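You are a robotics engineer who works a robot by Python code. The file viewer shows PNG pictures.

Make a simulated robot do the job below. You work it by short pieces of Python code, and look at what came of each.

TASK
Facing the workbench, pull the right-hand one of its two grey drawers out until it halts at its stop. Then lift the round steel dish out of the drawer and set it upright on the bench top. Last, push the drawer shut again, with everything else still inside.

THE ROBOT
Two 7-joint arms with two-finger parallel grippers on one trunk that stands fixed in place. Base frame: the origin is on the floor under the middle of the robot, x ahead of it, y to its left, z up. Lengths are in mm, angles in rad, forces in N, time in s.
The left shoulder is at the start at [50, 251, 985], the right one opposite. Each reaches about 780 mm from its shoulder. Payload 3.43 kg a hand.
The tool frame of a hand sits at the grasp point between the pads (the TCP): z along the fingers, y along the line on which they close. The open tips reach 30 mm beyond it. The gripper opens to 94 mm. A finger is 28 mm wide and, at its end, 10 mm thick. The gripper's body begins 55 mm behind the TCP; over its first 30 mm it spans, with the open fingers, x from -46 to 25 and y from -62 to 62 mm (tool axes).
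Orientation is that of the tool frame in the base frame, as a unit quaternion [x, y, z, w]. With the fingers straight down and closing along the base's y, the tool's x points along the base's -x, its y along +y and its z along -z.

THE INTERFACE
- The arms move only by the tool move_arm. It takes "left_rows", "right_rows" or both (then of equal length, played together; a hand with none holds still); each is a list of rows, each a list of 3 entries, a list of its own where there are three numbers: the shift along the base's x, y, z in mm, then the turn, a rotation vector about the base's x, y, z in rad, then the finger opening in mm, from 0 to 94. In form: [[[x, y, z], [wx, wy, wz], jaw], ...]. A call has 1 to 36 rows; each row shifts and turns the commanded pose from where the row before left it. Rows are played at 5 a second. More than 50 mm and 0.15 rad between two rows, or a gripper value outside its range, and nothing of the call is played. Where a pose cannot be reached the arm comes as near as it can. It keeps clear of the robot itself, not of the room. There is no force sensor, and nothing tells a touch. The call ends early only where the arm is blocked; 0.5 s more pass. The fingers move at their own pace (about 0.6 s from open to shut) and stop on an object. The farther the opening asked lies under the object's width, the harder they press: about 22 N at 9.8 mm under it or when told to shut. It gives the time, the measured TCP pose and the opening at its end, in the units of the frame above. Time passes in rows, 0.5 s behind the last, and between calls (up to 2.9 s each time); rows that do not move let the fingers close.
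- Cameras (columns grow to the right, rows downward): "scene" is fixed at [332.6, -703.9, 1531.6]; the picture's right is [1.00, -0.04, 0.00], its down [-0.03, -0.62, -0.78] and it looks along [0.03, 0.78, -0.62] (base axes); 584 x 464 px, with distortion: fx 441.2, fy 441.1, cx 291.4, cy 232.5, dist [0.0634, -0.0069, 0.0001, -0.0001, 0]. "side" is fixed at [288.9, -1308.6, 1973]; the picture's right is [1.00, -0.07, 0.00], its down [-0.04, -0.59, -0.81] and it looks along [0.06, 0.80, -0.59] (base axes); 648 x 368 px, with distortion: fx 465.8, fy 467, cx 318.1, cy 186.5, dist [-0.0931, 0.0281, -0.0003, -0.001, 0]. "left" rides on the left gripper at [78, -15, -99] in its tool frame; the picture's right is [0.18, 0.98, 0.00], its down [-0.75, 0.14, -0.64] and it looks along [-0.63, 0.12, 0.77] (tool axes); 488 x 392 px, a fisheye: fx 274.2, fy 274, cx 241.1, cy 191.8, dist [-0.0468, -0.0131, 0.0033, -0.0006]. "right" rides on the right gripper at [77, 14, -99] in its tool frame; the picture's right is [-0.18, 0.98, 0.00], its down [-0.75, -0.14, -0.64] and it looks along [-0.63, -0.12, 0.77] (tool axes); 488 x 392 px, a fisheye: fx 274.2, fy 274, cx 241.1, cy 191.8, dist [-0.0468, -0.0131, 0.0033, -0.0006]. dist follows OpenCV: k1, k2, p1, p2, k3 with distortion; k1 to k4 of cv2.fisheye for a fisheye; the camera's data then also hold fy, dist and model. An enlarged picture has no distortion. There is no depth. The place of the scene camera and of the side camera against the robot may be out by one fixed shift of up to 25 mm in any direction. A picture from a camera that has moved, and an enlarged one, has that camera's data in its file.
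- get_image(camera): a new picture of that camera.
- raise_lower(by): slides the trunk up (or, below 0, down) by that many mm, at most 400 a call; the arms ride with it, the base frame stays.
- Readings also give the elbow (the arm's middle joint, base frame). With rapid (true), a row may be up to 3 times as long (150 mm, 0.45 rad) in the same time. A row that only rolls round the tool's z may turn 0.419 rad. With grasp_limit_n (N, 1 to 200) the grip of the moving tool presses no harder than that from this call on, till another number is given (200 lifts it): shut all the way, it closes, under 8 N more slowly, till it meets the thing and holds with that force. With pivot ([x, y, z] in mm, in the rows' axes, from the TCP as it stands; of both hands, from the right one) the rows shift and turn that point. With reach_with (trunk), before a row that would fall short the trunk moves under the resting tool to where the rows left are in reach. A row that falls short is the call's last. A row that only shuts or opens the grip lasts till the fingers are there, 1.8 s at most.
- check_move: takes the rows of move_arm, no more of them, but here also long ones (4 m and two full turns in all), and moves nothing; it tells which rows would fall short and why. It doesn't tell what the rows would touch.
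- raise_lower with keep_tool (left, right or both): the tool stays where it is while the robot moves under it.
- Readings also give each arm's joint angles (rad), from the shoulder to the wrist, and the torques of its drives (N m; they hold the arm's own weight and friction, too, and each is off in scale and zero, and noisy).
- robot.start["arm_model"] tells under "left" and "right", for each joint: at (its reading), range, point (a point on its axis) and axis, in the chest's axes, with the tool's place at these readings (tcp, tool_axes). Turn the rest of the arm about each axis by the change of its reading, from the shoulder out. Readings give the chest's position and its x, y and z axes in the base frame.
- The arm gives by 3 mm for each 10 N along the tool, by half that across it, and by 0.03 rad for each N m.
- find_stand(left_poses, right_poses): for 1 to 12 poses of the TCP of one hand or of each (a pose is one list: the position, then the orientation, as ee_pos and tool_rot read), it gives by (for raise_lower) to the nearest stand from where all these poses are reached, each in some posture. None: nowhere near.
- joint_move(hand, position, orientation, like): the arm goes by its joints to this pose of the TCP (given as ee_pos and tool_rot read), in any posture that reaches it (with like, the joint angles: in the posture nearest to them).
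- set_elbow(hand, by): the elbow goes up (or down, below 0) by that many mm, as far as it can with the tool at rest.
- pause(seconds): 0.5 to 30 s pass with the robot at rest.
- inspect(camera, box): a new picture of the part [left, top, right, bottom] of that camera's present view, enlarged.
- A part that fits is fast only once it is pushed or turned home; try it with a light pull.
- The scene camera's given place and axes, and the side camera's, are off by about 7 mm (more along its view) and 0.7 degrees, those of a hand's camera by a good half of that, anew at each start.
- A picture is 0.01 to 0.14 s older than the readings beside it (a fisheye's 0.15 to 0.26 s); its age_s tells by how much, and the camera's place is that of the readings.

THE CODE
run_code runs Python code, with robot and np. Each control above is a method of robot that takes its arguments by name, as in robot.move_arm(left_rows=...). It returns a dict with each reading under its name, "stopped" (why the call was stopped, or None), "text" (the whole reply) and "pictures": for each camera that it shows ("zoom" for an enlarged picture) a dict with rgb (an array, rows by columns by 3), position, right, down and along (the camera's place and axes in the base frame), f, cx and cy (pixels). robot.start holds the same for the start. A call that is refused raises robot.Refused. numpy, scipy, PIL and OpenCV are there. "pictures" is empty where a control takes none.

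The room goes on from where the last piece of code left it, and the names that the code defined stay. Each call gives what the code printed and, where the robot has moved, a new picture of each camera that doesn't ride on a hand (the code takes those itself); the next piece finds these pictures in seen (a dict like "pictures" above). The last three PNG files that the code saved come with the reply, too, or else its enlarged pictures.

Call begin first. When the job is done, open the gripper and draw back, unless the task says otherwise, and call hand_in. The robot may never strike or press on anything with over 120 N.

Request:
begin()

```text
The code runs in /workdir/runs/start0.
time_s: 0.0
left_ee_pos: [394.9, 212.6, 1095.0]
left_tool_rot: [0.001, 1.0, 0.0, 0.0]
left_opening: 94.1
left_joint angles: [2.307, 0.644, -1.6, 1.485, 2.161, -2.011, 0.969]
left_joint torques: [8.97, -1.3, 3.78, -1.32, 0.15, -0.05, -0.29]
left_elbow: [234.6, 415.5, 1150.4]
right_ee_pos: [432.9, -152.1, 1144.8]
right_tool_rot: [0.001, 1.0, 0.0, 0.0]
right_opening: 93.9
right_joint angles: [2.433, 0.305, -1.812, 1.037, -0.862, 2.011, -2.351]
right_joint torques: [10.61, -0.44, 4.86, -3.31, 0.13, 0.12, 0.03]
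right_elbow: [240.2, -320.7, 1198.5]
trunk travel left (down, up): [-200.0, 232.0]
chest position: [0.3, -0.6, 983.9]
chest axes: [[1.0, -0.0002, 0.0], [0.0002, 1.0, 0.0], [0.0, 0.0, 1.0]]
at 0 s; pictures: scene, side
```

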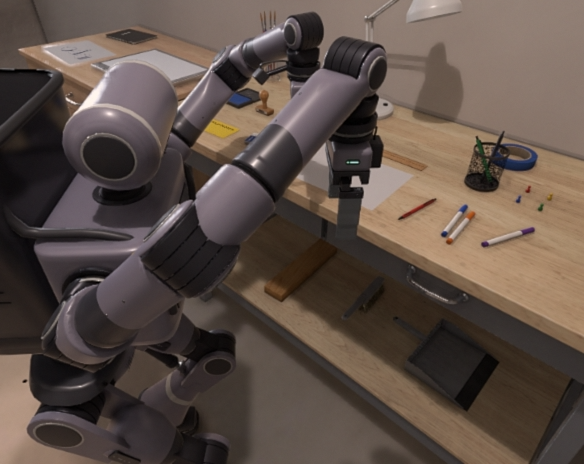

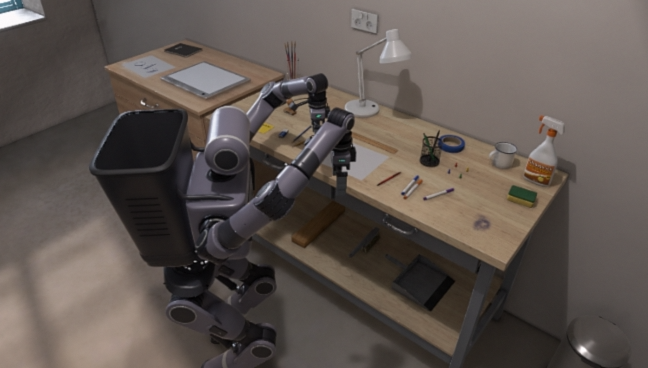

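```python
from PIL import Image
import cv2, json
print(robot.start.keys())
for k,v in robot.start['pictures'].items():
    print(k,{a:b for a,b in v.items() if a!='rgb'})
print(robot.start['arm_model'])
def save(p,name,scale=1):
    im=Image.fromarray(p['rgb'] if isinstance(p,dict) else p)
    if scale!=1: im=im.resize((int(im.width*scale),int(im.height*scale)),Image.LANCZOS)
    im.save(name)
r=robot.get_image(camera='left'); pl=r['pictures']['left']; save(pl,'l.png',2)
r=robot.get_image(camera='right'); pr=r['pictures']['right']; save(pr,'r.png',2)
print({a:b for a,b in pr.items() if a!='rgb'})
r=robot.inspect(camera='side',box=[220,60,580,330]); save(r['pictures']['zoom'],'z.png')
print({a:b for a,b in r['pictures']['zoom'].items() if a!='rgb'}, r['pictures']['zoom']['rgb'].shape)
```

```text
dict_keys(['stopped', 'text', 'time_s', 'left_ee_pos', 'left_tool_rot', 'left_opening', 'left_joint angles', 'left_joint torques', 'left_elbow', 'right_ee_pos', 'right_tool_rot', 'right_opening', 'right_joint angles', 'right_joint torques', 'right_elbow', 'trunk travel left (down, up)', 'chest position', 'chest axes', 'pictures', 'arm_model'])
scene {'position': array([ 332.6, -703.9, 1531.6]), 'right': array([ 0.9992, -0.0408,  0.    ]), 'down': array([-0.0253, -0.6201, -0.7841]), 'along': array([ 0.032 ,  0.7835, -0.6206]), 'f': 441.2, 'cx': 291.4, 'cy': 232.5, 'fy': 441.1, 'dist': array([ 0.0634, -0.0069,  0.0001, -0.0001,  0.    ]), 'model': 'radial', 'age_s': 0.121}
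right {'position': array([ 355.7, -136.4, 1245.5]), 'right': array([ 1.846e-01,  9.828e-01, -9.000e-04]), 'down': array([ 0.7538, -0.1409,  0.6418]), 'along': array([ 0.6307, -0.1192, -0.7668]), 'f': 274.2, 'cx': 241.1, 'cy': 191.8, 'fy': 274.0, 'dist': array([-0.0468, -0.0131,  0.0033, -0.0006]), 'model': 'fisheye', 'age_s': 0.173}
left {'position': array([ 316.8,  198.1, 1193.7]), 'right': array([-1.852e-01,  9.827e-01, -3.000e-04]), 'down': array([0.7535, 0.1422, 0.6418]), 'along': array([ 0.6308,  0.1187, -0.7668]), 'f': 274.2, 'cx': 241.1, 'cy': 191.8, 'fy': 274.0, 'dist': array([-0.0468, -0.0131,  0.0033, -0.0006]), 'model': 'fisheye', 'age_s': 0.231}
side {'position': array([  288.9, -1308.6,  1973. ]), 'right': array([ 0.9972, -0.0744,  0.    ]), 'down': array([-0.044 , -0.5907, -0.8057]), 'along': array([ 0.0599,  0.8035, -0.5923]), 'f': 465.8, 'cx': 318.1, 'cy': 186.5, 'fy': 467.0, 'dist': array([-0.0931,  0.0281, -0.0003, -0.001 ,  0.    ]), 'model': 'radial', 'age_s': 0.127}
{'left': {'at': [2.3082, 0.64455, -1.60134, 1.48562, 2.16054, -2.0101, 0.96796], 'range': [[-1.15192, 2.96706], [-0.40143, 2.56563], [-2.56563, 2.56563], [0.03491, 2.51327], [-2.86234, 2.86234], [-2.00713, 2.00713], [-3.00197, 3.00197]], 'point': [[50.0, 186.7, 0.0], [50.0, 251.1, 0.0], [102.8, 304.8, 48.0], [235.4, 414.0, 167.6], [293.7, 358.7, 216.8], [394.4, 212.8, 300.2], [394.4, 212.8, 245.2]], 'axis': [[0.0, -1.0, 0.0], [-0.6723, 0.0, 0.7403], [-0.5917, -0.6009, -0.5374], [0.6584, 0.0244, -0.7523], [-0.5138, 0.7449, -0.4256], [-0.8233, -0.5677, 0.0004], [0.0001, 0.0005, 1.0]], 'slides': [False, False, False, False, False, False, False], 'tcp': [394.4, 212.7, 110.2], 'tool_axes': [[-1.0, -0.0008, 0.0001], [-0.0008, 1.0, -0.0005], [-0.0001, -0.0005, -1.0]]}, 'right': {'at': [2.43229,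 0.30631, -1.81252, 1.0369, -0.86184, 2.00992, -2.35043], 'range': [[-1.15192, 2.96706], [-0.40143, 2.56563], [-2.56563, 2.56563], [0.03491, 2.51327], [-2.86234, 2.86234], [-2.00713, 2.00713], [-3.00197, 3.00197]], 'point': [[50.0, -186.7, 0.0], [50.0, -251.1, 0.0], [105.4, -278.1, 64.6], [242.2, -322.3, 216.7], [307.8, -277.7, 267.6], [432.5, -151.6, 350.9], [432.5, -151.6, 295.9]], 'axis': [[0.0, -1.0, 0.0], [0.7588, 0.0, -0.6513], [0.621, -0.3015, 0.7235], [-0.6898, 0.2282, 0.6871], [0.6365, 0.6435, 0.4253], [-0.711, 0.7032, 0.0001], [0.0, 0.0002, -1.0]], 'slides': [False, False, False, False, False, False, False], 'tcp': [432.4, -151.6, 160.9], 'tool_axes': [[-1.0, 0.0003, 0.0], [0.0003, 1.0, 0.0002], [0.0, 0.0002, -1.0]]}}
{'position': array([ 355.7, -136.4, 1245.5]), 'right': array([ 1.846e-01,  9.828e-01, -9.000e-04]), 'down': array([ 0.7538, -0.1409,  0.6418]), 'along': array([ 0.6307, -0.1192, -0.7668]), 'f': 274.2, 'cx': 241.1, 'cy': 191.8, 'fy': 274.0, 'dist': array([-0.0468, -0.0131,  0.0033, -0.0006]), 'model': 'fisheye', 'age_s': 0.173}
{'position': array([  288.9, -1308.6,  1973. ]), 'right': array([ 0.9972, -0.0744,  0.    ]), 'down': array([-0.044 , -0.5907, -0.8057]), 'along': array([ 0.0599,  0.8035, -0.5923]), 'f': 620.3, 'cx': 208.7, 'cy': 174.0, 'age_s': 0.127} (372, 648, 3)
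at 0 s; pictures: l.png, r.png, z.png
```

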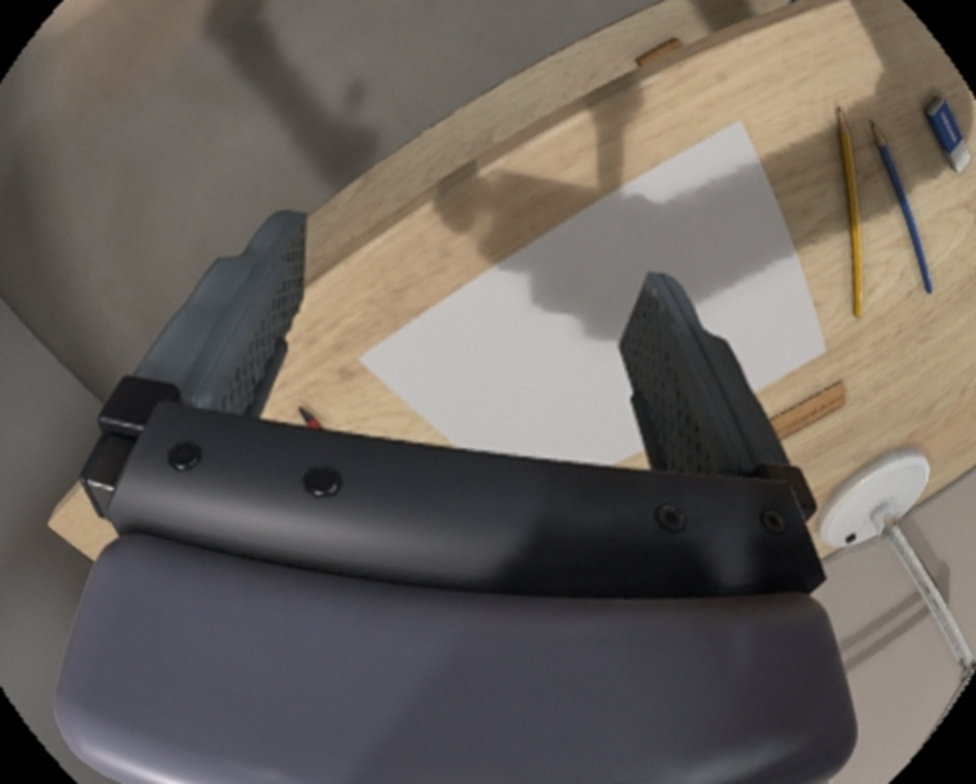

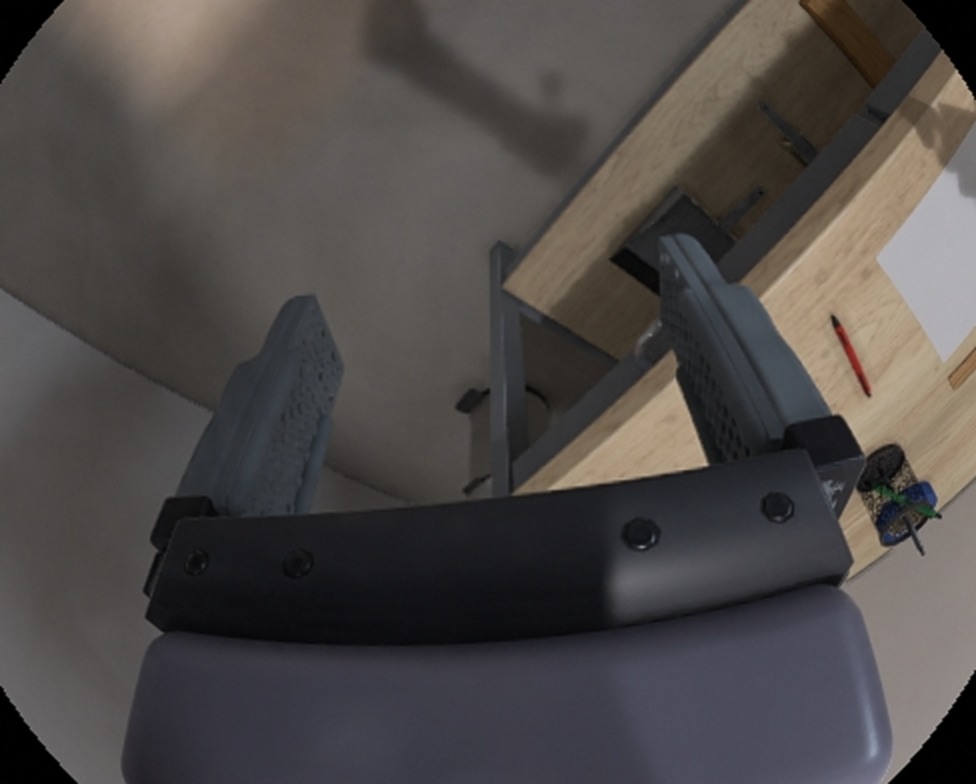

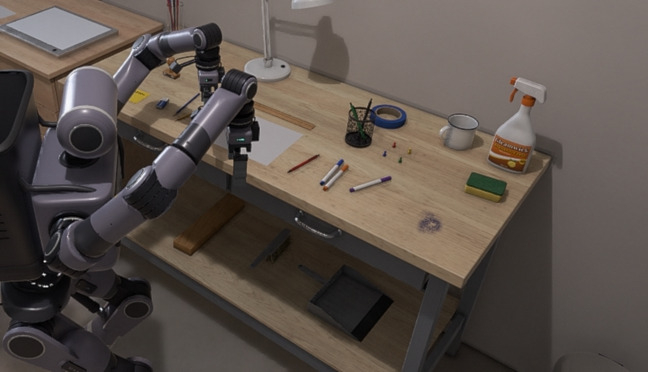

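```python
from scipy.spatial.transform import Rotation as Rot
def ray(p,u,v):
    m=p.get('model')
    K=np.array([[p['f'],0,p['cx']],[0,p.get('fy',p['f']),p['cy']],[0,0,1]],float)
    pt=np.array([[[u,v]]],float)
    if m=='fisheye': x,y=cv2.fisheye.undistortPoints(pt,K,np.array(p['dist'],float))[0,0]
    elif m=='radial': x,y=cv2.undistortPoints(pt,K,np.array(p['dist'],float))[0,0]
    else: x,y=(u-p['cx'])/p['f'],(v-p['cy'])/p.get('fy',p['f'])
    d=np.array(p['along'])+x*np.array(p['right'])+y*np.array(p['down'])
    return np.array(p['position'],float),d/np.linalg.norm(d)
def proj(p,X):
    X=np.atleast_2d(np.array(X,float))-p['position']
    c=np.stack([X@p['right'],X@p['down'],X@p['along']],1)
    K=np.array([[p['f'],0,p['cx']],[0,p.get('fy',p['f']),p['cy']],[0,0,1]],float)
    m=p.get('model')
    if m=='fisheye':
        r=np.hypot(c[:,0],c[:,1]); th=np.arctan2(r,c[:,2]); k=p['dist']
        td=th*(1+k[0]*th**2+k[1]*th**4+k[2]*th**6+k[3]*th**8)
        return np.stack([K[0,0]*td*c[:,0]/r+K[0,2],K[1,1]*td*c[:,1]/r+K[1,2]],1)
    d=np.array(p['dist'],float) if m=='radial' else np.zeros(5)
    return cv2.projectPoints(c,np.zeros(3),np.zeros(3),K,d)[0][:,0]
def tri(*rays):
    A=np.zeros((3,3));b=np.zeros(3)
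    for o,d in rays:
        M=np.eye(3)-np.outer(d,d);A+=M;b+=M@o
    X=np.linalg.solve(A,b)
    return X,[round(float(np.linalg.norm(np.cross(X-o,d))),1) for o,d in rays]
def atz(p,u,v,z):
    o,d=ray(p,u,v); return o+d*(z-o[2])/d[2]
np.set_printoptions(precision=3,suppress=True)
def zoom(cam,box,name):
    r=robot.inspect(camera=cam,box=box); p=r['pictures']['zoom']; save(p,name); print(name,p['rgb'].shape); return p
za=zoom('scene',[370,220,510,330],'a.png')
zb=zoom('side',[350,180,470,250],'b.png')
save(robot.start['pictures']['scene'],'c.png',2)
```

```text
a.png (462, 584, 3)
b.png (372, 648, 3)
at 0 s; pictures: a.png, b.png, c.png
```

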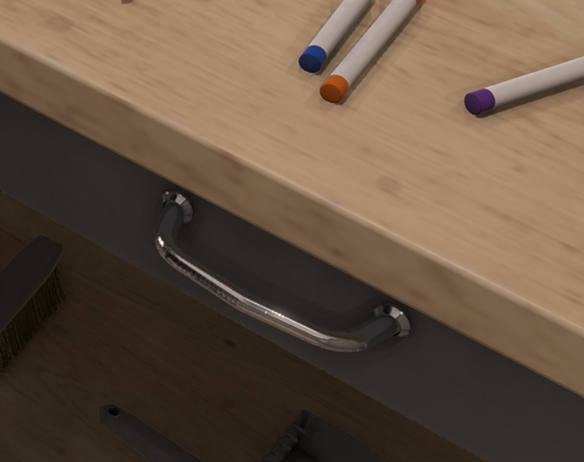

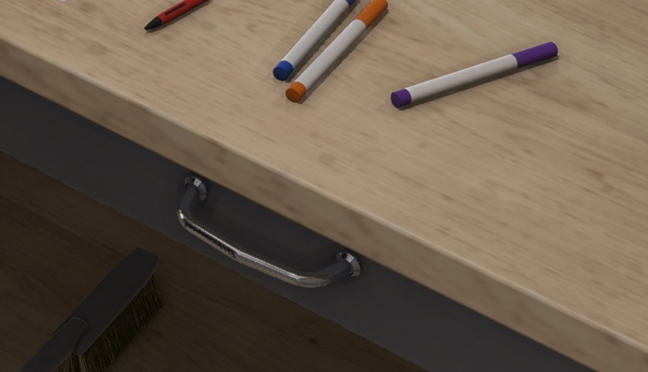

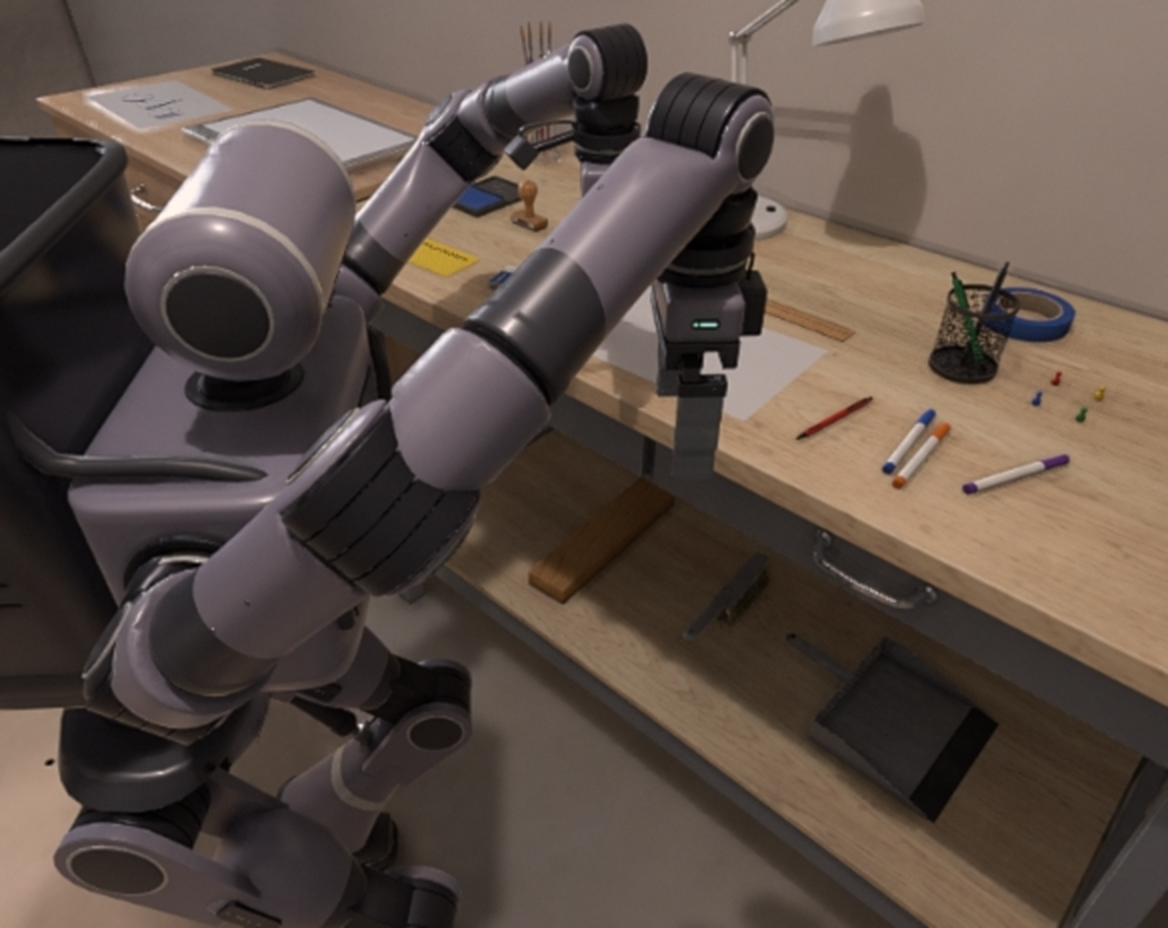

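```python
ps=robot.start['pictures']['scene']; pd=robot.start['pictures']['side']
def h(p,u,v,s=2): return ray(p,(u+.5)/s-.5,(v+.5)/s-.5)
print('paper',tri(h(pl,360,358),h(pr,877,260)),tri(h(pl,360,358),h(pr,877,260),h(ps,745,420)))
print('pen',tri(h(pl,300,407),h(pr,834,315)),tri(h(pl,300,407),h(pr,834,315),h(ps,797,438),ray(zb,146,28)))
print('penend',tri(h(pr,870,395),h(ps,872,398)))
print('hl',tri(ray(za,177,207),ray(zb,195,188)))
print('hr',tri(ray(za,394,321),ray(zb,348,264)))
for z in (850,870,890):
  print(z,[atz(ps,u/2,v/2,z) for u,v in [(720,449),(1166,662)]], [atz(za,u,v,z) for u,v in [(0,40),(584,322)]])
```

```text
paper (array([552.959, 158.17 , 907.902]), [6.5, 6.5]) (array([557.513, 159.299, 907.537]), [10.0, 3.3, 7.1])
pen (array([601.987, 115.109, 912.571]), [5.8, 5.8]) (array([614.047, 117.789, 909.628]), [13.5, 4.3, 4.4, 10.6])
penend (array([734.197, 212.93 , 899.26 ]), [2.8, 2.8])
hl (array([664.915,  90.779, 779.305]), [2.9, 2.9])
hr (array([753.81 , -17.621, 792.982]), [3.0, 3.0])
850 [array([543.45 , 182.268, 850.   ]), array([ 909.255, -167.421,  850.   ])] [array([562.979, 160.736, 850.   ]), array([813.275, -78.348, 850.   ])]
870 [array([537.263, 156.265, 870.   ]), array([ 892.335, -183.163,  870.   ])] [array([556.219, 135.365, 870.   ]), array([799.171, -96.704, 870.   ])]
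890 [array([531.076, 130.263, 890.   ]), array([ 875.414, -198.904,  890.   ])] [array([549.459, 109.995, 890.   ]), array([ 785.067, -115.059,  890.   ])]
at 0 s; pictures: none, as the robot has not moved
```

```python
import time; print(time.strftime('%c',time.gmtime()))
S=dict(robot.start)
def upd(r):
    for k,v in r.items():
        if k not in('pictures','text'): S[k]=v
    return r
def pose(hand): return np.array(S[hand+'_ee_pos'],float),Rot.from_quat(S[hand+'_tool_rot'])
def mkR(z,y):
    z=np.array(z,float);z/=np.linalg.norm(z);y=np.array(y,float);y-=z*(y@z);y/=np.linalg.norm(y)
    return Rot.from_matrix(np.stack([np.cross(y,z),y,z],1))
def rows_to(p0,R0,p1,R1,jaw,step=30,astep=0.12):
    d=np.array(p1,float)-p0; w=(R1*R0.inv()).as_rotvec()
    N=max(1,int(np.ceil(max(np.linalg.norm(d)/step,np.linalg.norm(w)/astep))))
    return [[(d/N).tolist(),(w/N).tolist(),float(jaw)] for i in range(N)]
def show(r,hand='right'):
    print('stopped:',r.get('stopped'),'| t',r.get('time_s'),'pos',r[hand+'_ee_pos'],'rot',r[hand+'_tool_rot'],'open',r[hand+'_opening'],'\n  q',r[hand+'_joint angles'],'tau',r[hand+'_joint torques'],'elbow',r[hand+'_elbow'],'chest',r['chest position'])
AM=robot.start['arm_model']
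def fk(hand,q,chest=None):
    m=AM[hand]; chest=np.array(S['chest position'] if chest is None else chest,float)
    R=np.eye(3);t=np.zeros(3);pts=[];axs=[]
    for i in range(7):
        a=np.array(m['axis'][i]);a=a/np.linalg.norm(a);p=np.array(m['point'][i])
        pts.append(R@p+t+chest);axs.append(R@a)
        Ri=Rot.from_rotvec(a*(q[i]-m['at'][i])).as_matrix()
        t=t+R@(p-Ri@p);R=R@Ri
    return R@np.array(m['tcp'])+t+chest,R@np.array(m['tool_axes']).T,np.array(pts),np.array(axs)
print(fk('right',S['right_joint angles'])[:2])
from scipy.optimize import least_squares
def ik(hand,p,R,q0,chest=None,w=0.5):
    rg=np.array(AM[hand]['range']); q0=np.clip(q0,rg[:,0]+.02,rg[:,1]-.02)
    def f(q):
        P,M,_,_=fk(hand,q,chest)
        return np.r_[P-p,300*Rot.from_matrix(M@R.as_matrix().T).as_rotvec(),w*(q-q0)]
    s=least_squares(f,q0,bounds=(rg[:,0]+.01,rg[:,1]-.01))
    return s.x,np.linalg.norm(s.fun[:6])
ang=np.radians(-43.7); e=np.array([np.cos(ang),np.sin(ang),0]); n=np.array([-e[1],e[0],0]); up=np.array([0,0,1.])
H=np.array([670,-40,830.])
rng=np.random.default_rng(0)
for name,y in (('y up',up),('y down',-up)):
    R=mkR(n,y)
    print(name,robot.find_stand(right_poses=[[ (H-n*d).tolist(),R.as_quat().tolist()] for d in (0,100,200,300,400)])['text'])
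    p0,R0=pose('right')
    print(robot.check_move(right_rows=[[(H-n*200-p0).tolist(),(R*R0.inv()).as_rotvec().tolist(),94],[(n*200).tolist(),[0,0,0],94],[(-n*400).tolist(),[0,0,0],94]])['text'])
```

```text
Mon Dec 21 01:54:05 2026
(array([ 432.3  , -151.778, 1145.048]), array([[-1.   , -0.001,  0.   ],
       [-0.001,  1.   , -0.001],
       [-0.   , -0.001, -1.   ]]))
Traceback (most recent call last):
  File "code4", line 42, in <module>
    print(name,robot.find_stand(right_poses=[[ (H-n*d).tolist(),R.as_quat().tolist()] for d in (0,100,200,300,400)])['text'])
               ~~~~~~~~~~~~~~~~^^^^^^^^^^^^^^^^^^^^^^^^^^^^^^^^^^^^^^^^^^^^^^^^^^^^^^^^^^^^^^^^^^^^^^^^^^^^^^^^^^^^^
Refused: a pose must be a list of 7 entries
at 0 s; pictures: none, as the robot has not moved
```

```python
for name,y in (('y up',up),('y down',-up)):
    R=mkR(n,y)
    print(name,robot.find_stand(right_poses=[(H-n*d).tolist()+R.as_quat().tolist() for d in (0,100,200,300,400)])['text'])
    p0,R0=pose('right')
    print(robot.check_move(right_rows=[[(H-n*200-p0).tolist(),(R*R0.inv()).as_rotvec().tolist(),94],[(n*200).tolist(),[0,0,0],94],[(-n*400).tolist(),[0,0,0],94]])['text'])
    for d in (0,200,400):
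        q,er=ik('right',H-n*d,R,np.array([0.5,0.8,-0.5,1.5,0,0,0.]))
        print(d,q,er,fk('right',q)[2][3])
```

```text
y up by: -100.0
every row is in reach
0 [ 0.723 -0.036 -0.218  1.12   1.32  -0.639  0.453] 0.0030705266986362383 [ 261.817 -236.756  774.113]
200 [ 0.268  0.536 -0.209  1.83   1.571 -0.596  0.705] 0.0025070643900887172 [ 137.551 -400.339  740.451]
400 [-0.25   0.468  0.546  2.048  1.915 -1.086  0.483] 0.0032459925638949005 [   2.312 -395.408  726.954]
y down by: -100.0
right hand would fall short: row 1, 2, 3 (row 1: joint 5, 7 at its end (1 is at the shoulder); short by 82.0 mm and 0.646 rad; another posture of the arm reaches the last pose; with reach_with the robot looks for a place from which the rows are in reach)
0 [ 1.045  0.362 -1.145  1.12  -0.348  0.151 -0.187] 0.0017626877304139014 [ 300.856 -340.01   848.278]
200 [ 0.63   0.978 -0.885  1.83  -0.299  0.128 -0.196] 0.0010321296517956872 [ 166.224 -489.83   846.69 ]
400 [-0.627  1.019  0.405  2.049 -0.462  0.6   -0.075] 0.0038243315375143467 [ -22.337 -509.342  852.294]
at 0 s; pictures: scene, side
```

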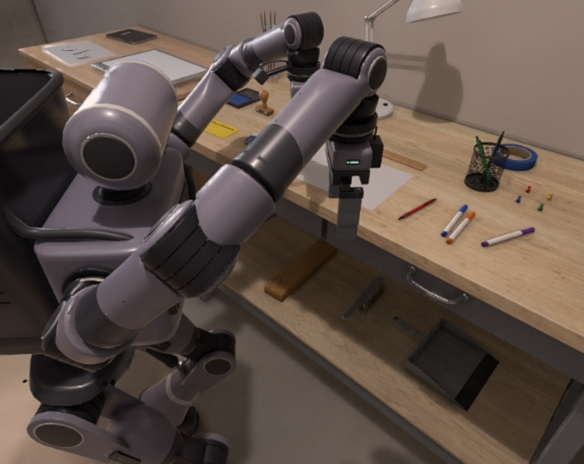

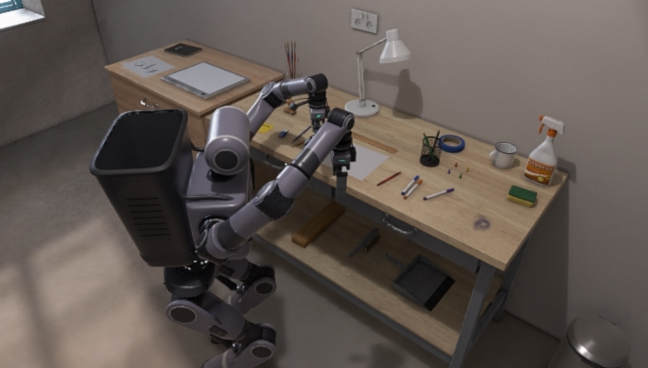

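```python
def go(p1,R1=None,jaw=None,hand='right',step=30,astep=0.12,extra=0,quiet=False,**kw):
    p0,R0=pose(hand)
    if R1 is None: R1=R0
    if jaw is None: jaw=JAW[hand]
    JAW[hand]=jaw
    rows=rows_to(p0,R0,p1,R1,jaw,step,astep)+[[[0,0,0],[0,0,0],float(jaw)]]*extra
    for i in range(0,len(rows),36):
        r=upd(robot.move_arm(**{hand+'_rows':rows[i:i+36]},**kw))
        if r.get('stopped'): break
    if not quiet or r.get('stopped'): show(r,hand)
    p,R=pose(hand); print('  err',p-np.array(p1),np.degrees((R*R1.inv()).as_rotvec()))
    return r
JAW={'left':94,'right':94}
def pic(cam,name=None,s=2):
    r=robot.get_image(camera=cam); p=r['pictures'][cam]
    if name: save(p,name,s)
    return p
Rh=mkR(n,up)
r=go(H-n*250+up*90,Rh)
print(r['text'])
v1=pic('right','v1.png')
```

```text
stopped: None | t 3.8 pos [497.4, -222.1, 921.8] rot [0.262, 0.656, 0.656, 0.265] open 93.9 
  q [0.801, 1.267, -0.913, 2.047, -0.387, 0.105, -2.983] tau [8.17, 4.56, 8.09, 1.01, 0.32, -0.05, -0.01] elbow [133.5, -531.7, 920.6] chest [0.3, -0.6, 983.5]
  err [ 0.121 -1.358  1.8  ] [-0.09  -0.226 -0.068]
time_s: 3.8
left_ee_pos: [394.9, 212.7, 1095.1]
left_tool_rot: [0.001, 1.0, -0.001, 0.0]
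left_opening: 94.1
left_joint angles: [2.309, 0.644, -1.6, 1.484, 2.161, -2.011, 0.967]
left_joint torques: [9.03, -1.38, 3.72, -1.33, 0.14, -0.06, -0.26]
left_elbow: [234.6, 415.5, 1150.4]
right_ee_pos: [497.4, -222.1, 921.8]
right_tool_rot: [0.262, 0.656, 0.656, 0.265]
right_opening: 93.9
right_joint angles: [0.801, 1.267, -0.913, 2.047, -0.387, 0.105, -2.983]
right_joint torques: [8.17, 4.56, 8.09, 1.01, 0.32, -0.05, -0.01]
right_elbow: [133.5, -531.7, 920.6]
right joints allow a turn about the tool's z of: [6.283, -0.873]
trunk travel left (down, up): [-200.0, 232.0]
chest position: [0.3, -0.6, 983.5]
chest axes: [[1.0, 0.0, 0.0001], [0.0, 1.0, -0.0001], [-0.0001, 0.0001, 1.0]]
at 4 s; pictures: scene, side, v1.png
```

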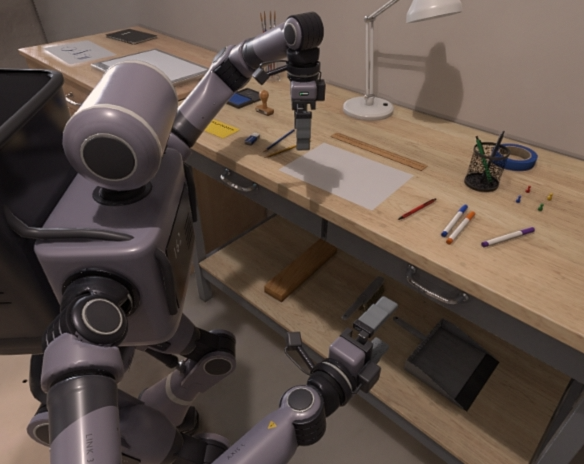

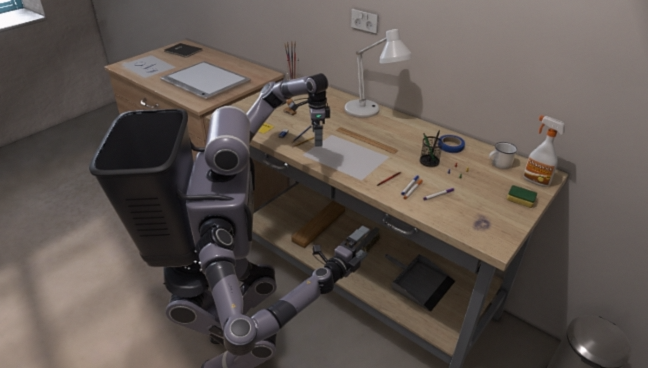

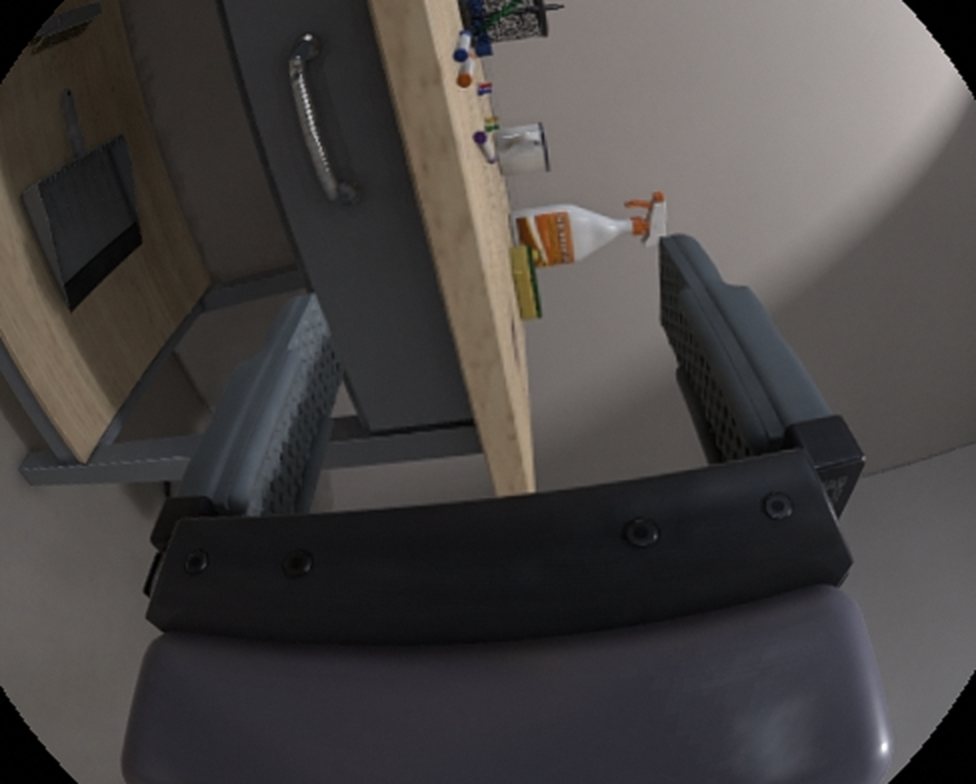

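```python
z1=zoom('right',[100,0,260,128],'z1.png')
p0,R0=pose('right')
rows=[[[0,0,0],(R0.apply([0,0,1])*np.pi/12).tolist(),94] for i in range(12)]
print(robot.check_move(right_rows=rows)['text'])
r=upd(robot.move_arm(right_rows=rows)); show(r)
Rh=mkR(n,-up)
r=go(H-n*170+up*0,Rh)
v2=pic('right','v2.png')
```

```text
z1.png (488, 488, 3)
every row is in reach
stopped: None | t 6.8 pos [496.6, -221.0, 920.3] rot [-0.655, 0.265, -0.265, 0.656] open 93.9 
  q [1.161, 1.312, -1.332, 2.051, 0.764, 0.119, -0.932] tau [8.06, 2.12, 7.96, 0.44, 0.24, 0.97, -0.02] elbow [137.2, -532.9, 950.6] chest [0.0, -0.3, 984.1]
stopped: None | t 8.2 pos [553.5, -162.9, 832.4] rot [-0.655, 0.263, -0.265, 0.657] open 93.9 
  q [0.93, 0.956, -1.239, 1.754, 0.888, 0.143, -1.279] tau [9.97, 3.0, 8.18, 2.54, 0.26, 1.07, -0.04] elbow [201.9, -483.1, 873.4] chest [0.3, 0.6, 983.0]
  err [0.95  0.004 2.4  ] [ 0.09  -0.211 -0.144]
at 8 s; pictures: scene, side, z1.png, v2.png
```

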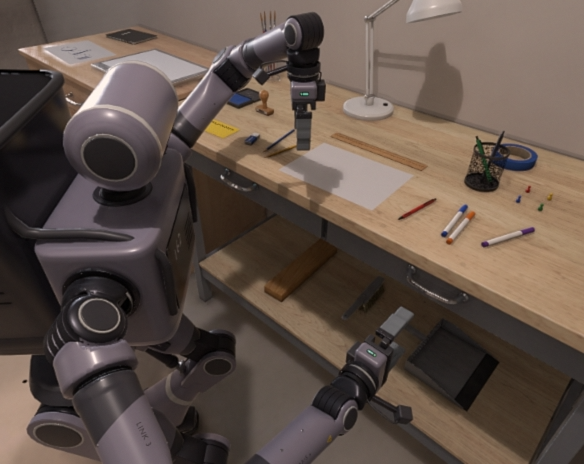

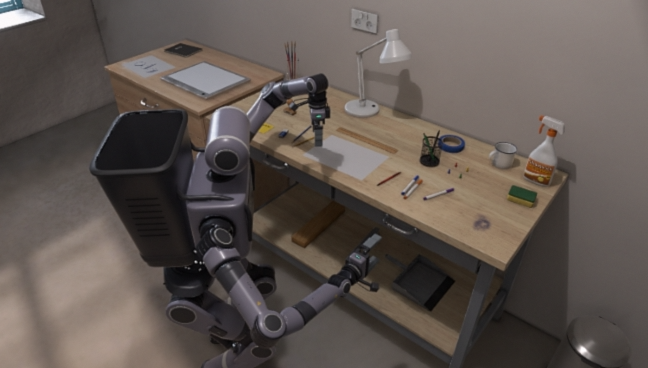

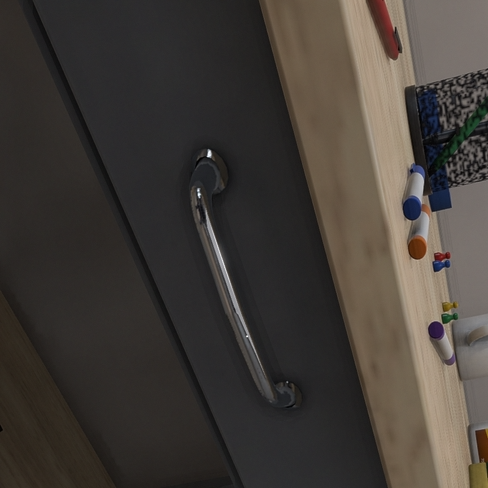

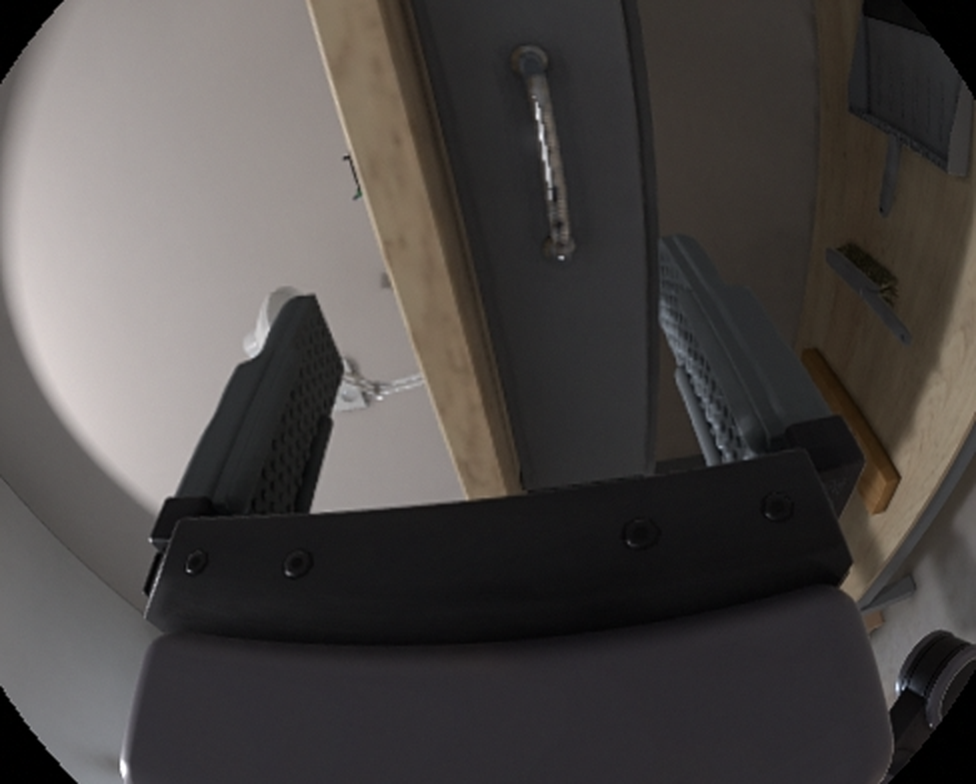

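```python
z2=zoom('right',[200,0,350,150],'z2.png')
L=[ray(z1,210,171),h(v2,558,246),ray(za,177,207),ray(zb,195,188)]
Rr=[ray(z1,287,395),h(v2,529,60),ray(za,394,321),ray(zb,348,264)]
for q in (L,Rr): print(tri(*q[:2]),tri(*q[:3]),tri(*q))
# bench edge lines
def plane(p,a,b,s=1):
    o,d1=h(p,*a,s);o,d2=h(p,*b,s);m=np.cross(d1,d2);m/=np.linalg.norm(m);return m,m@o
def line(pls):
    A=np.array([m for m,c in pls]);b=np.array([c for m,c in pls]);d=np.linalg.svd(A)[2][-1]
    X=np.linalg.lstsq(np.vstack([A,d]),np.r_[b,d@H],rcond=None)[0];return X,d,np.degrees(np.arctan2(d[1],d[0]))
print('top edge',line([plane(v2,(307,0),(467,497),2),plane(ps,(720,449),(1166,662),2)]))
print('top edge',line([plane(v2,(307,0),(467,497),2),plane(za,(0,40),(584,322))]))
print('low edge',line([plane(z1,(259,0),(388,487)),plane(za,(0,90),(584,378))]))
```

```text
z2.png (488, 488, 3)
(array([653.464,  66.167, 800.258]), [4.5, 4.5]) (array([653.258,  65.517, 800.282]), [4.5, 4.5, 0.3]) (array([656.301,  68.858, 799.442]), [4.0, 5.3, 2.7, 4.2])
(array([745.791, -23.975, 800.072]), [4.5, 4.5]) (array([746.525, -24.796, 799.614]), [4.5, 4.9, 2.3]) (array([750.281, -21.934, 798.682]), [4.2, 5.5, 3.4, 3.4])
top edge (array([680.585, -28.12 , 900.012]), array([ 0.714, -0.7  ,  0.011]), np.float64(-44.440693184458766))
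top edge (array([679.419, -29.293, 899.519]), array([ 0.714, -0.7  ,  0.011]), np.float64(-44.41343112231252))
low edge (array([679.776, -29.709, 867.313]), array([-0.73 ,  0.683,  0.003]), np.float64(136.88800311337468))
at 8 s; pictures: z2.png
```

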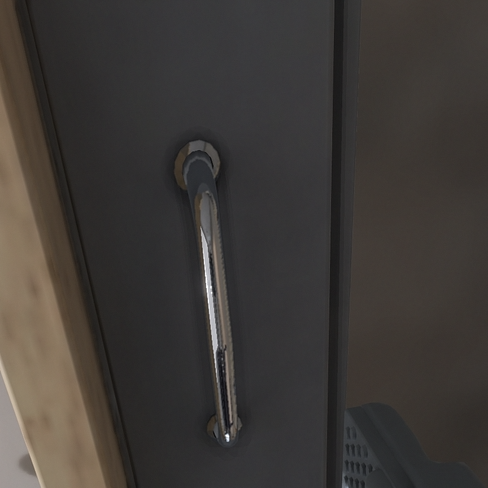

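```python
ang=np.radians(-44.3); e=np.array([np.cos(ang),np.sin(ang),0]); n=np.array([-e[1],e[0],0])
def B(X): X=np.array(X,float); return np.array([X@e,X@n,X[2]])
def W(a,b,z): return a*e+b*n+z*up
for nm,p,pts in (('za',za,[(177,207),(394,321),(180,262),(250,307),(330,342)]),('zb',zb,[(195,188),(348,264),(195,229),(245,259),(300,281)]),('z1',z1,[(210,171),(287,395),(205,230),(230,300),(255,370)])):
    print(nm,[B(atz(p,u,v,800)) for u,v in pts])
print(B([699.7,20.8,800]),B([680,-28.5,900]))
Rh=mkR(n,-up)
r=go(W(486.2,395,800),Rh,jaw=50)
v3=pic('right','v3.png')
za3=zoom('scene',[370,220,510,330],'a.png')
```

```text
za [array([422.018, 503.212, 800.   ]), array([553.975, 502.054, 800.   ]), array([445.972, 464.92 , 800.   ]), array([491.569, 459.801, 800.   ]), array([535.484, 465.047, 800.   ])]
zb [array([423.565, 511.605, 800.   ]), array([554.177, 510.805, 800.   ]), array([449.24 , 472.505, 800.   ]), array([494.834, 467.969, 800.   ]), array([537.385, 473.097, 800.   ])]
z1 [array([423.194, 517.83 , 800.   ]), array([556.431, 516.396, 800.   ]), array([448.475, 473.551, 800.   ]), array([483.995, 472.047, 800.   ]), array([524.45 , 470.335, 800.   ])]
[486.243 503.568 800.   ] [506.576 454.525 900.   ]
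stopped: None | t 9.6 pos [624.6, -56.8, 800.0] rot [0.657, -0.267, 0.264, -0.653] open 50.2 
  q [0.974, 0.513, -1.239, 1.353, 0.808, 0.094, -1.312] tau [12.45, 0.56, 7.61, 2.83, 0.15, 1.1, -0.1] elbow [275.9, -382.1, 838.3] chest [0.4, 0.4, 983.0]
  err [0.756 0.071 0.   ] [-0.209  0.348  0.17 ]
a.png (462, 584, 3)
at 10 s; pictures: scene, side, v3.png, a.png
```

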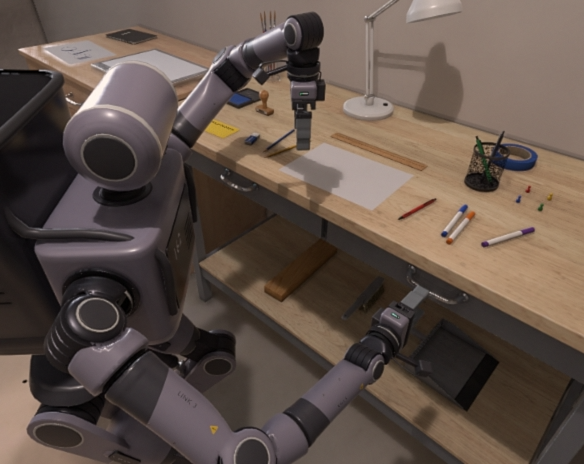

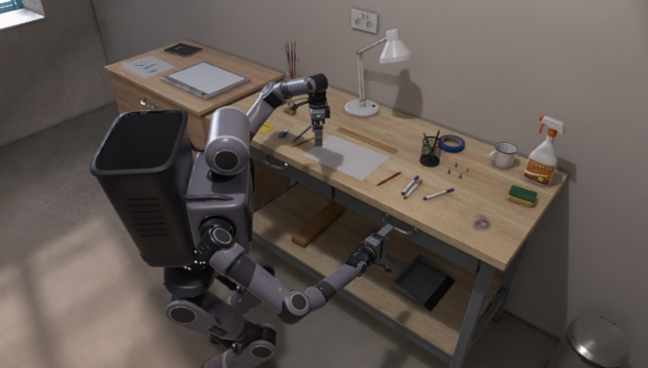

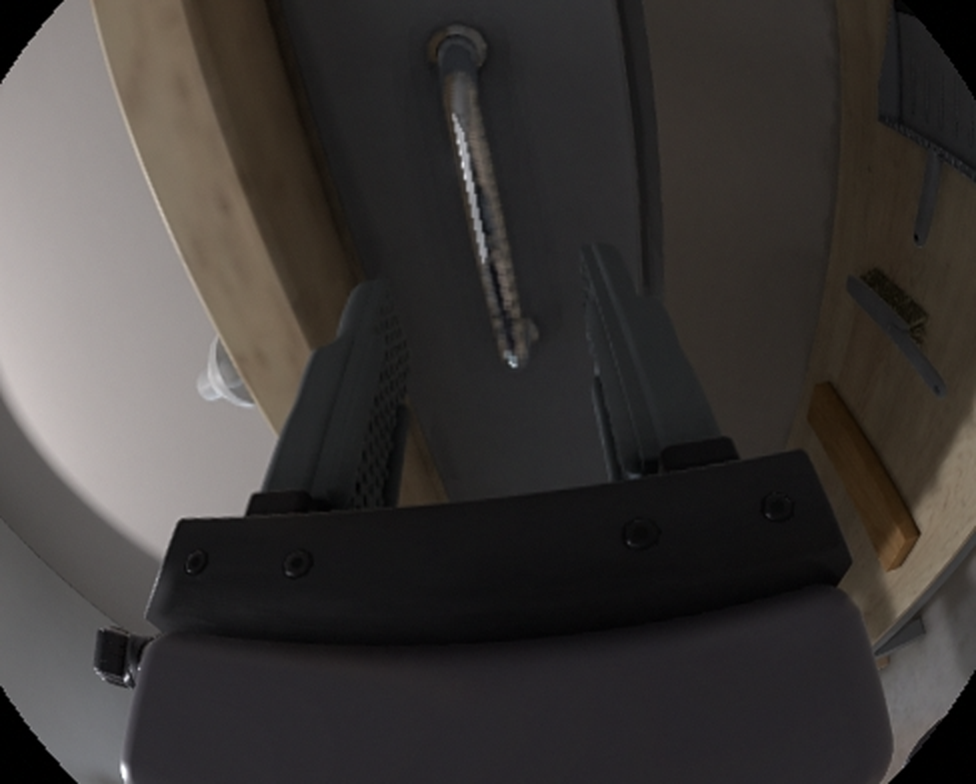

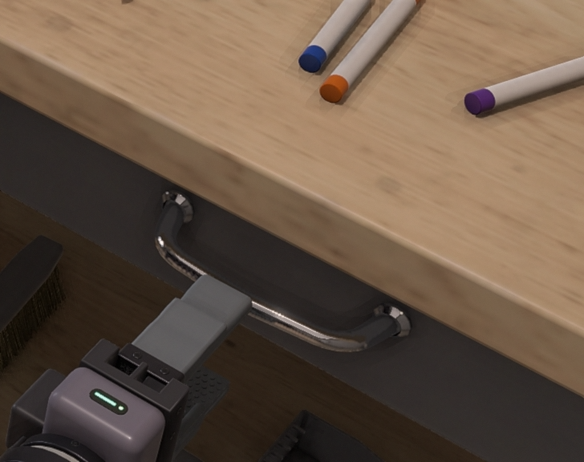

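```python
print(proj(v3,[W(551,503.5,800),W(421.5,503.5,800),W(486,461,800)])*2)
print(proj(za3,[W(486.2-14,425,830),W(486.2+14,425,830)]))
print(tri(h(v3,457,47),ray(z1,287,395),ray(za,394,321)), B(tri(h(v3,457,47),ray(z1,287,395),ray(za,394,321))[0]))
r=go(W(486.2,457,800),Rh,jaw=50,step=15)
v4=pic('right','v4.png')
za3=zoom('scene',[370,220,510,330],'a.png')
```

```text
[[443.7    47.007]
 [503.691 329.191]
 [476.918 244.935]]
[[195.248 284.861]
 [243.509 310.886]]
(array([748.667, -23.702, 798.623]), [3.8, 4.7, 1.9]) [552.37  505.917 798.623]
stopped: None | t 11.0 pos [665.1, -10.7, 798.7] rot [0.656, -0.264, 0.266, -0.655] open 50.2 
  q [1.112, 0.305, -1.382, 1.042, 0.794, 0.195, -1.208] tau [13.92, -0.89, 6.91, 2.56, 0.24, 1.05, -0.03] elbow [308.3, -324.9, 857.2] chest [0.4, 0.4, 983.0]
  err [-2.046  1.798 -1.3  ] [-0.136 -0.12   0.276]
a.png (462, 584, 3)
at 11 s; pictures: scene, side, v4.png, a.png
```

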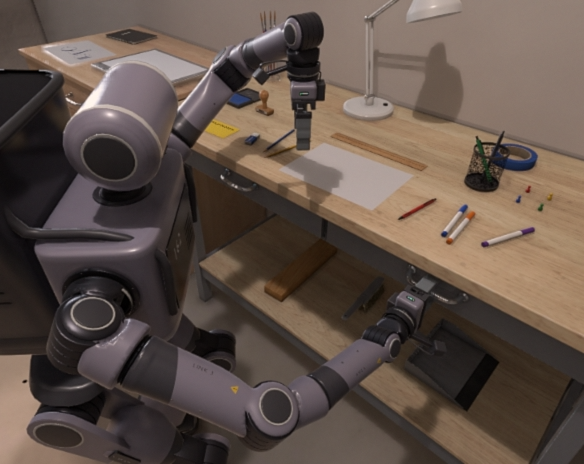

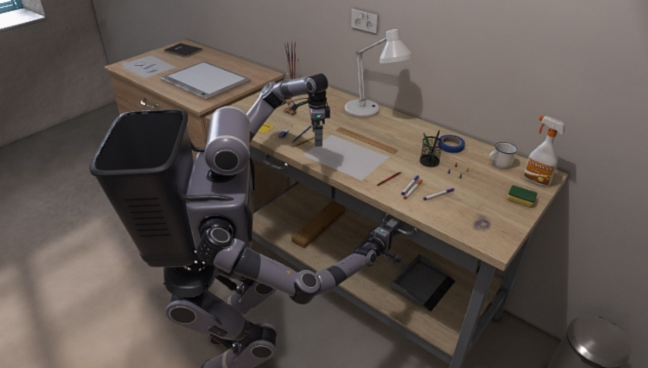

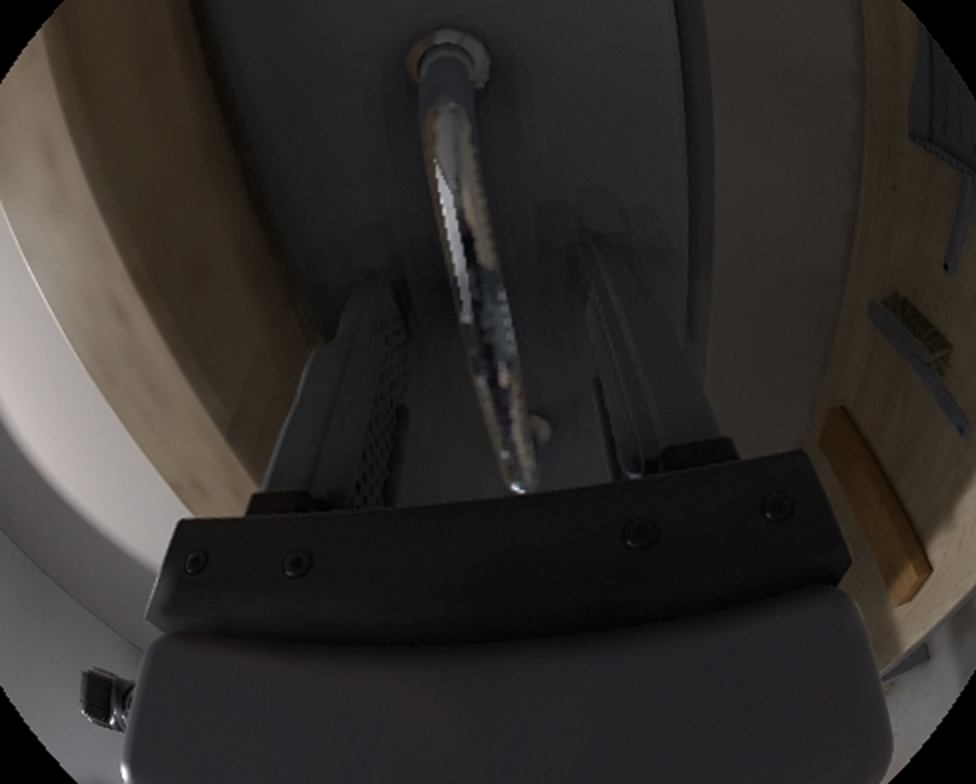

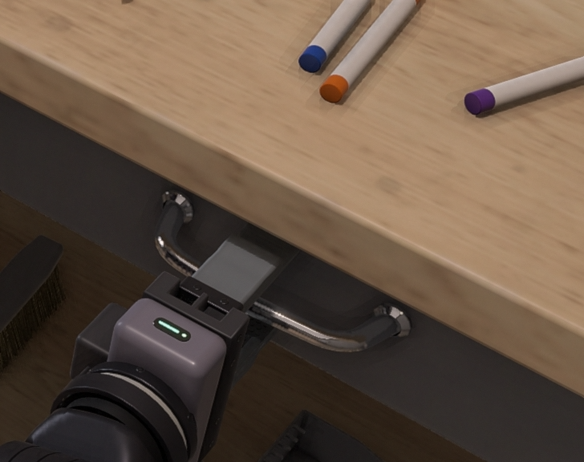

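```python
def rel(d,jaw=None,N=1,w=(0,0,0),hand='right',extra=0,**kw):
    if jaw is None: jaw=JAW[hand]
    JAW[hand]=jaw
    rows=[[(np.array(d,float)/N).tolist(),(np.array(w,float)/N).tolist(),float(jaw)] for i in range(N)]+[[[0,0,0],[0,0,0],float(jaw)]]*extra
    r=upd(robot.move_arm(**{hand+'_rows':rows},**kw)); show(r,hand); print('  B',B(r[hand+'_ee_pos'])); return r
r=rel([0,0,0],jaw=0,extra=2)
g0=pic('right','g0.png')
r=rel(-n*60,N=8)
g1=pic('right','g1.png')
```

```text
stopped: None | t 12.3 pos [665.0, -10.5, 798.4] rot [-0.654, 0.264, -0.266, 0.657] open 15.6 
  q [1.11, 0.304, -1.381, 1.04, 0.794, 0.201, -1.206] tau [14.33, -0.89, 7.18, 2.33, 0.26, 1.16, 0.1] elbow [308.3, -324.9, 857.2] chest [0.4, 0.5, 983.0]
  B [483.269 456.931 798.4  ]
stopped: None | t 14.3 pos [624.6, -51.8, 797.9] rot [-0.654, 0.265, -0.266, 0.657] open 15.6 
  q [0.96, 0.494, -1.22, 1.34, 0.773, 0.098, -1.297] tau [12.59, 2.84, 7.25, 1.3, 0.19, 0.92, 0.0] elbow [277.1, -377.8, 834.7] chest [0.3, 0.7, 983.0]
  B [483.2   399.157 797.9  ]
at 14 s; pictures: scene, side, g0.png, g1.png
```

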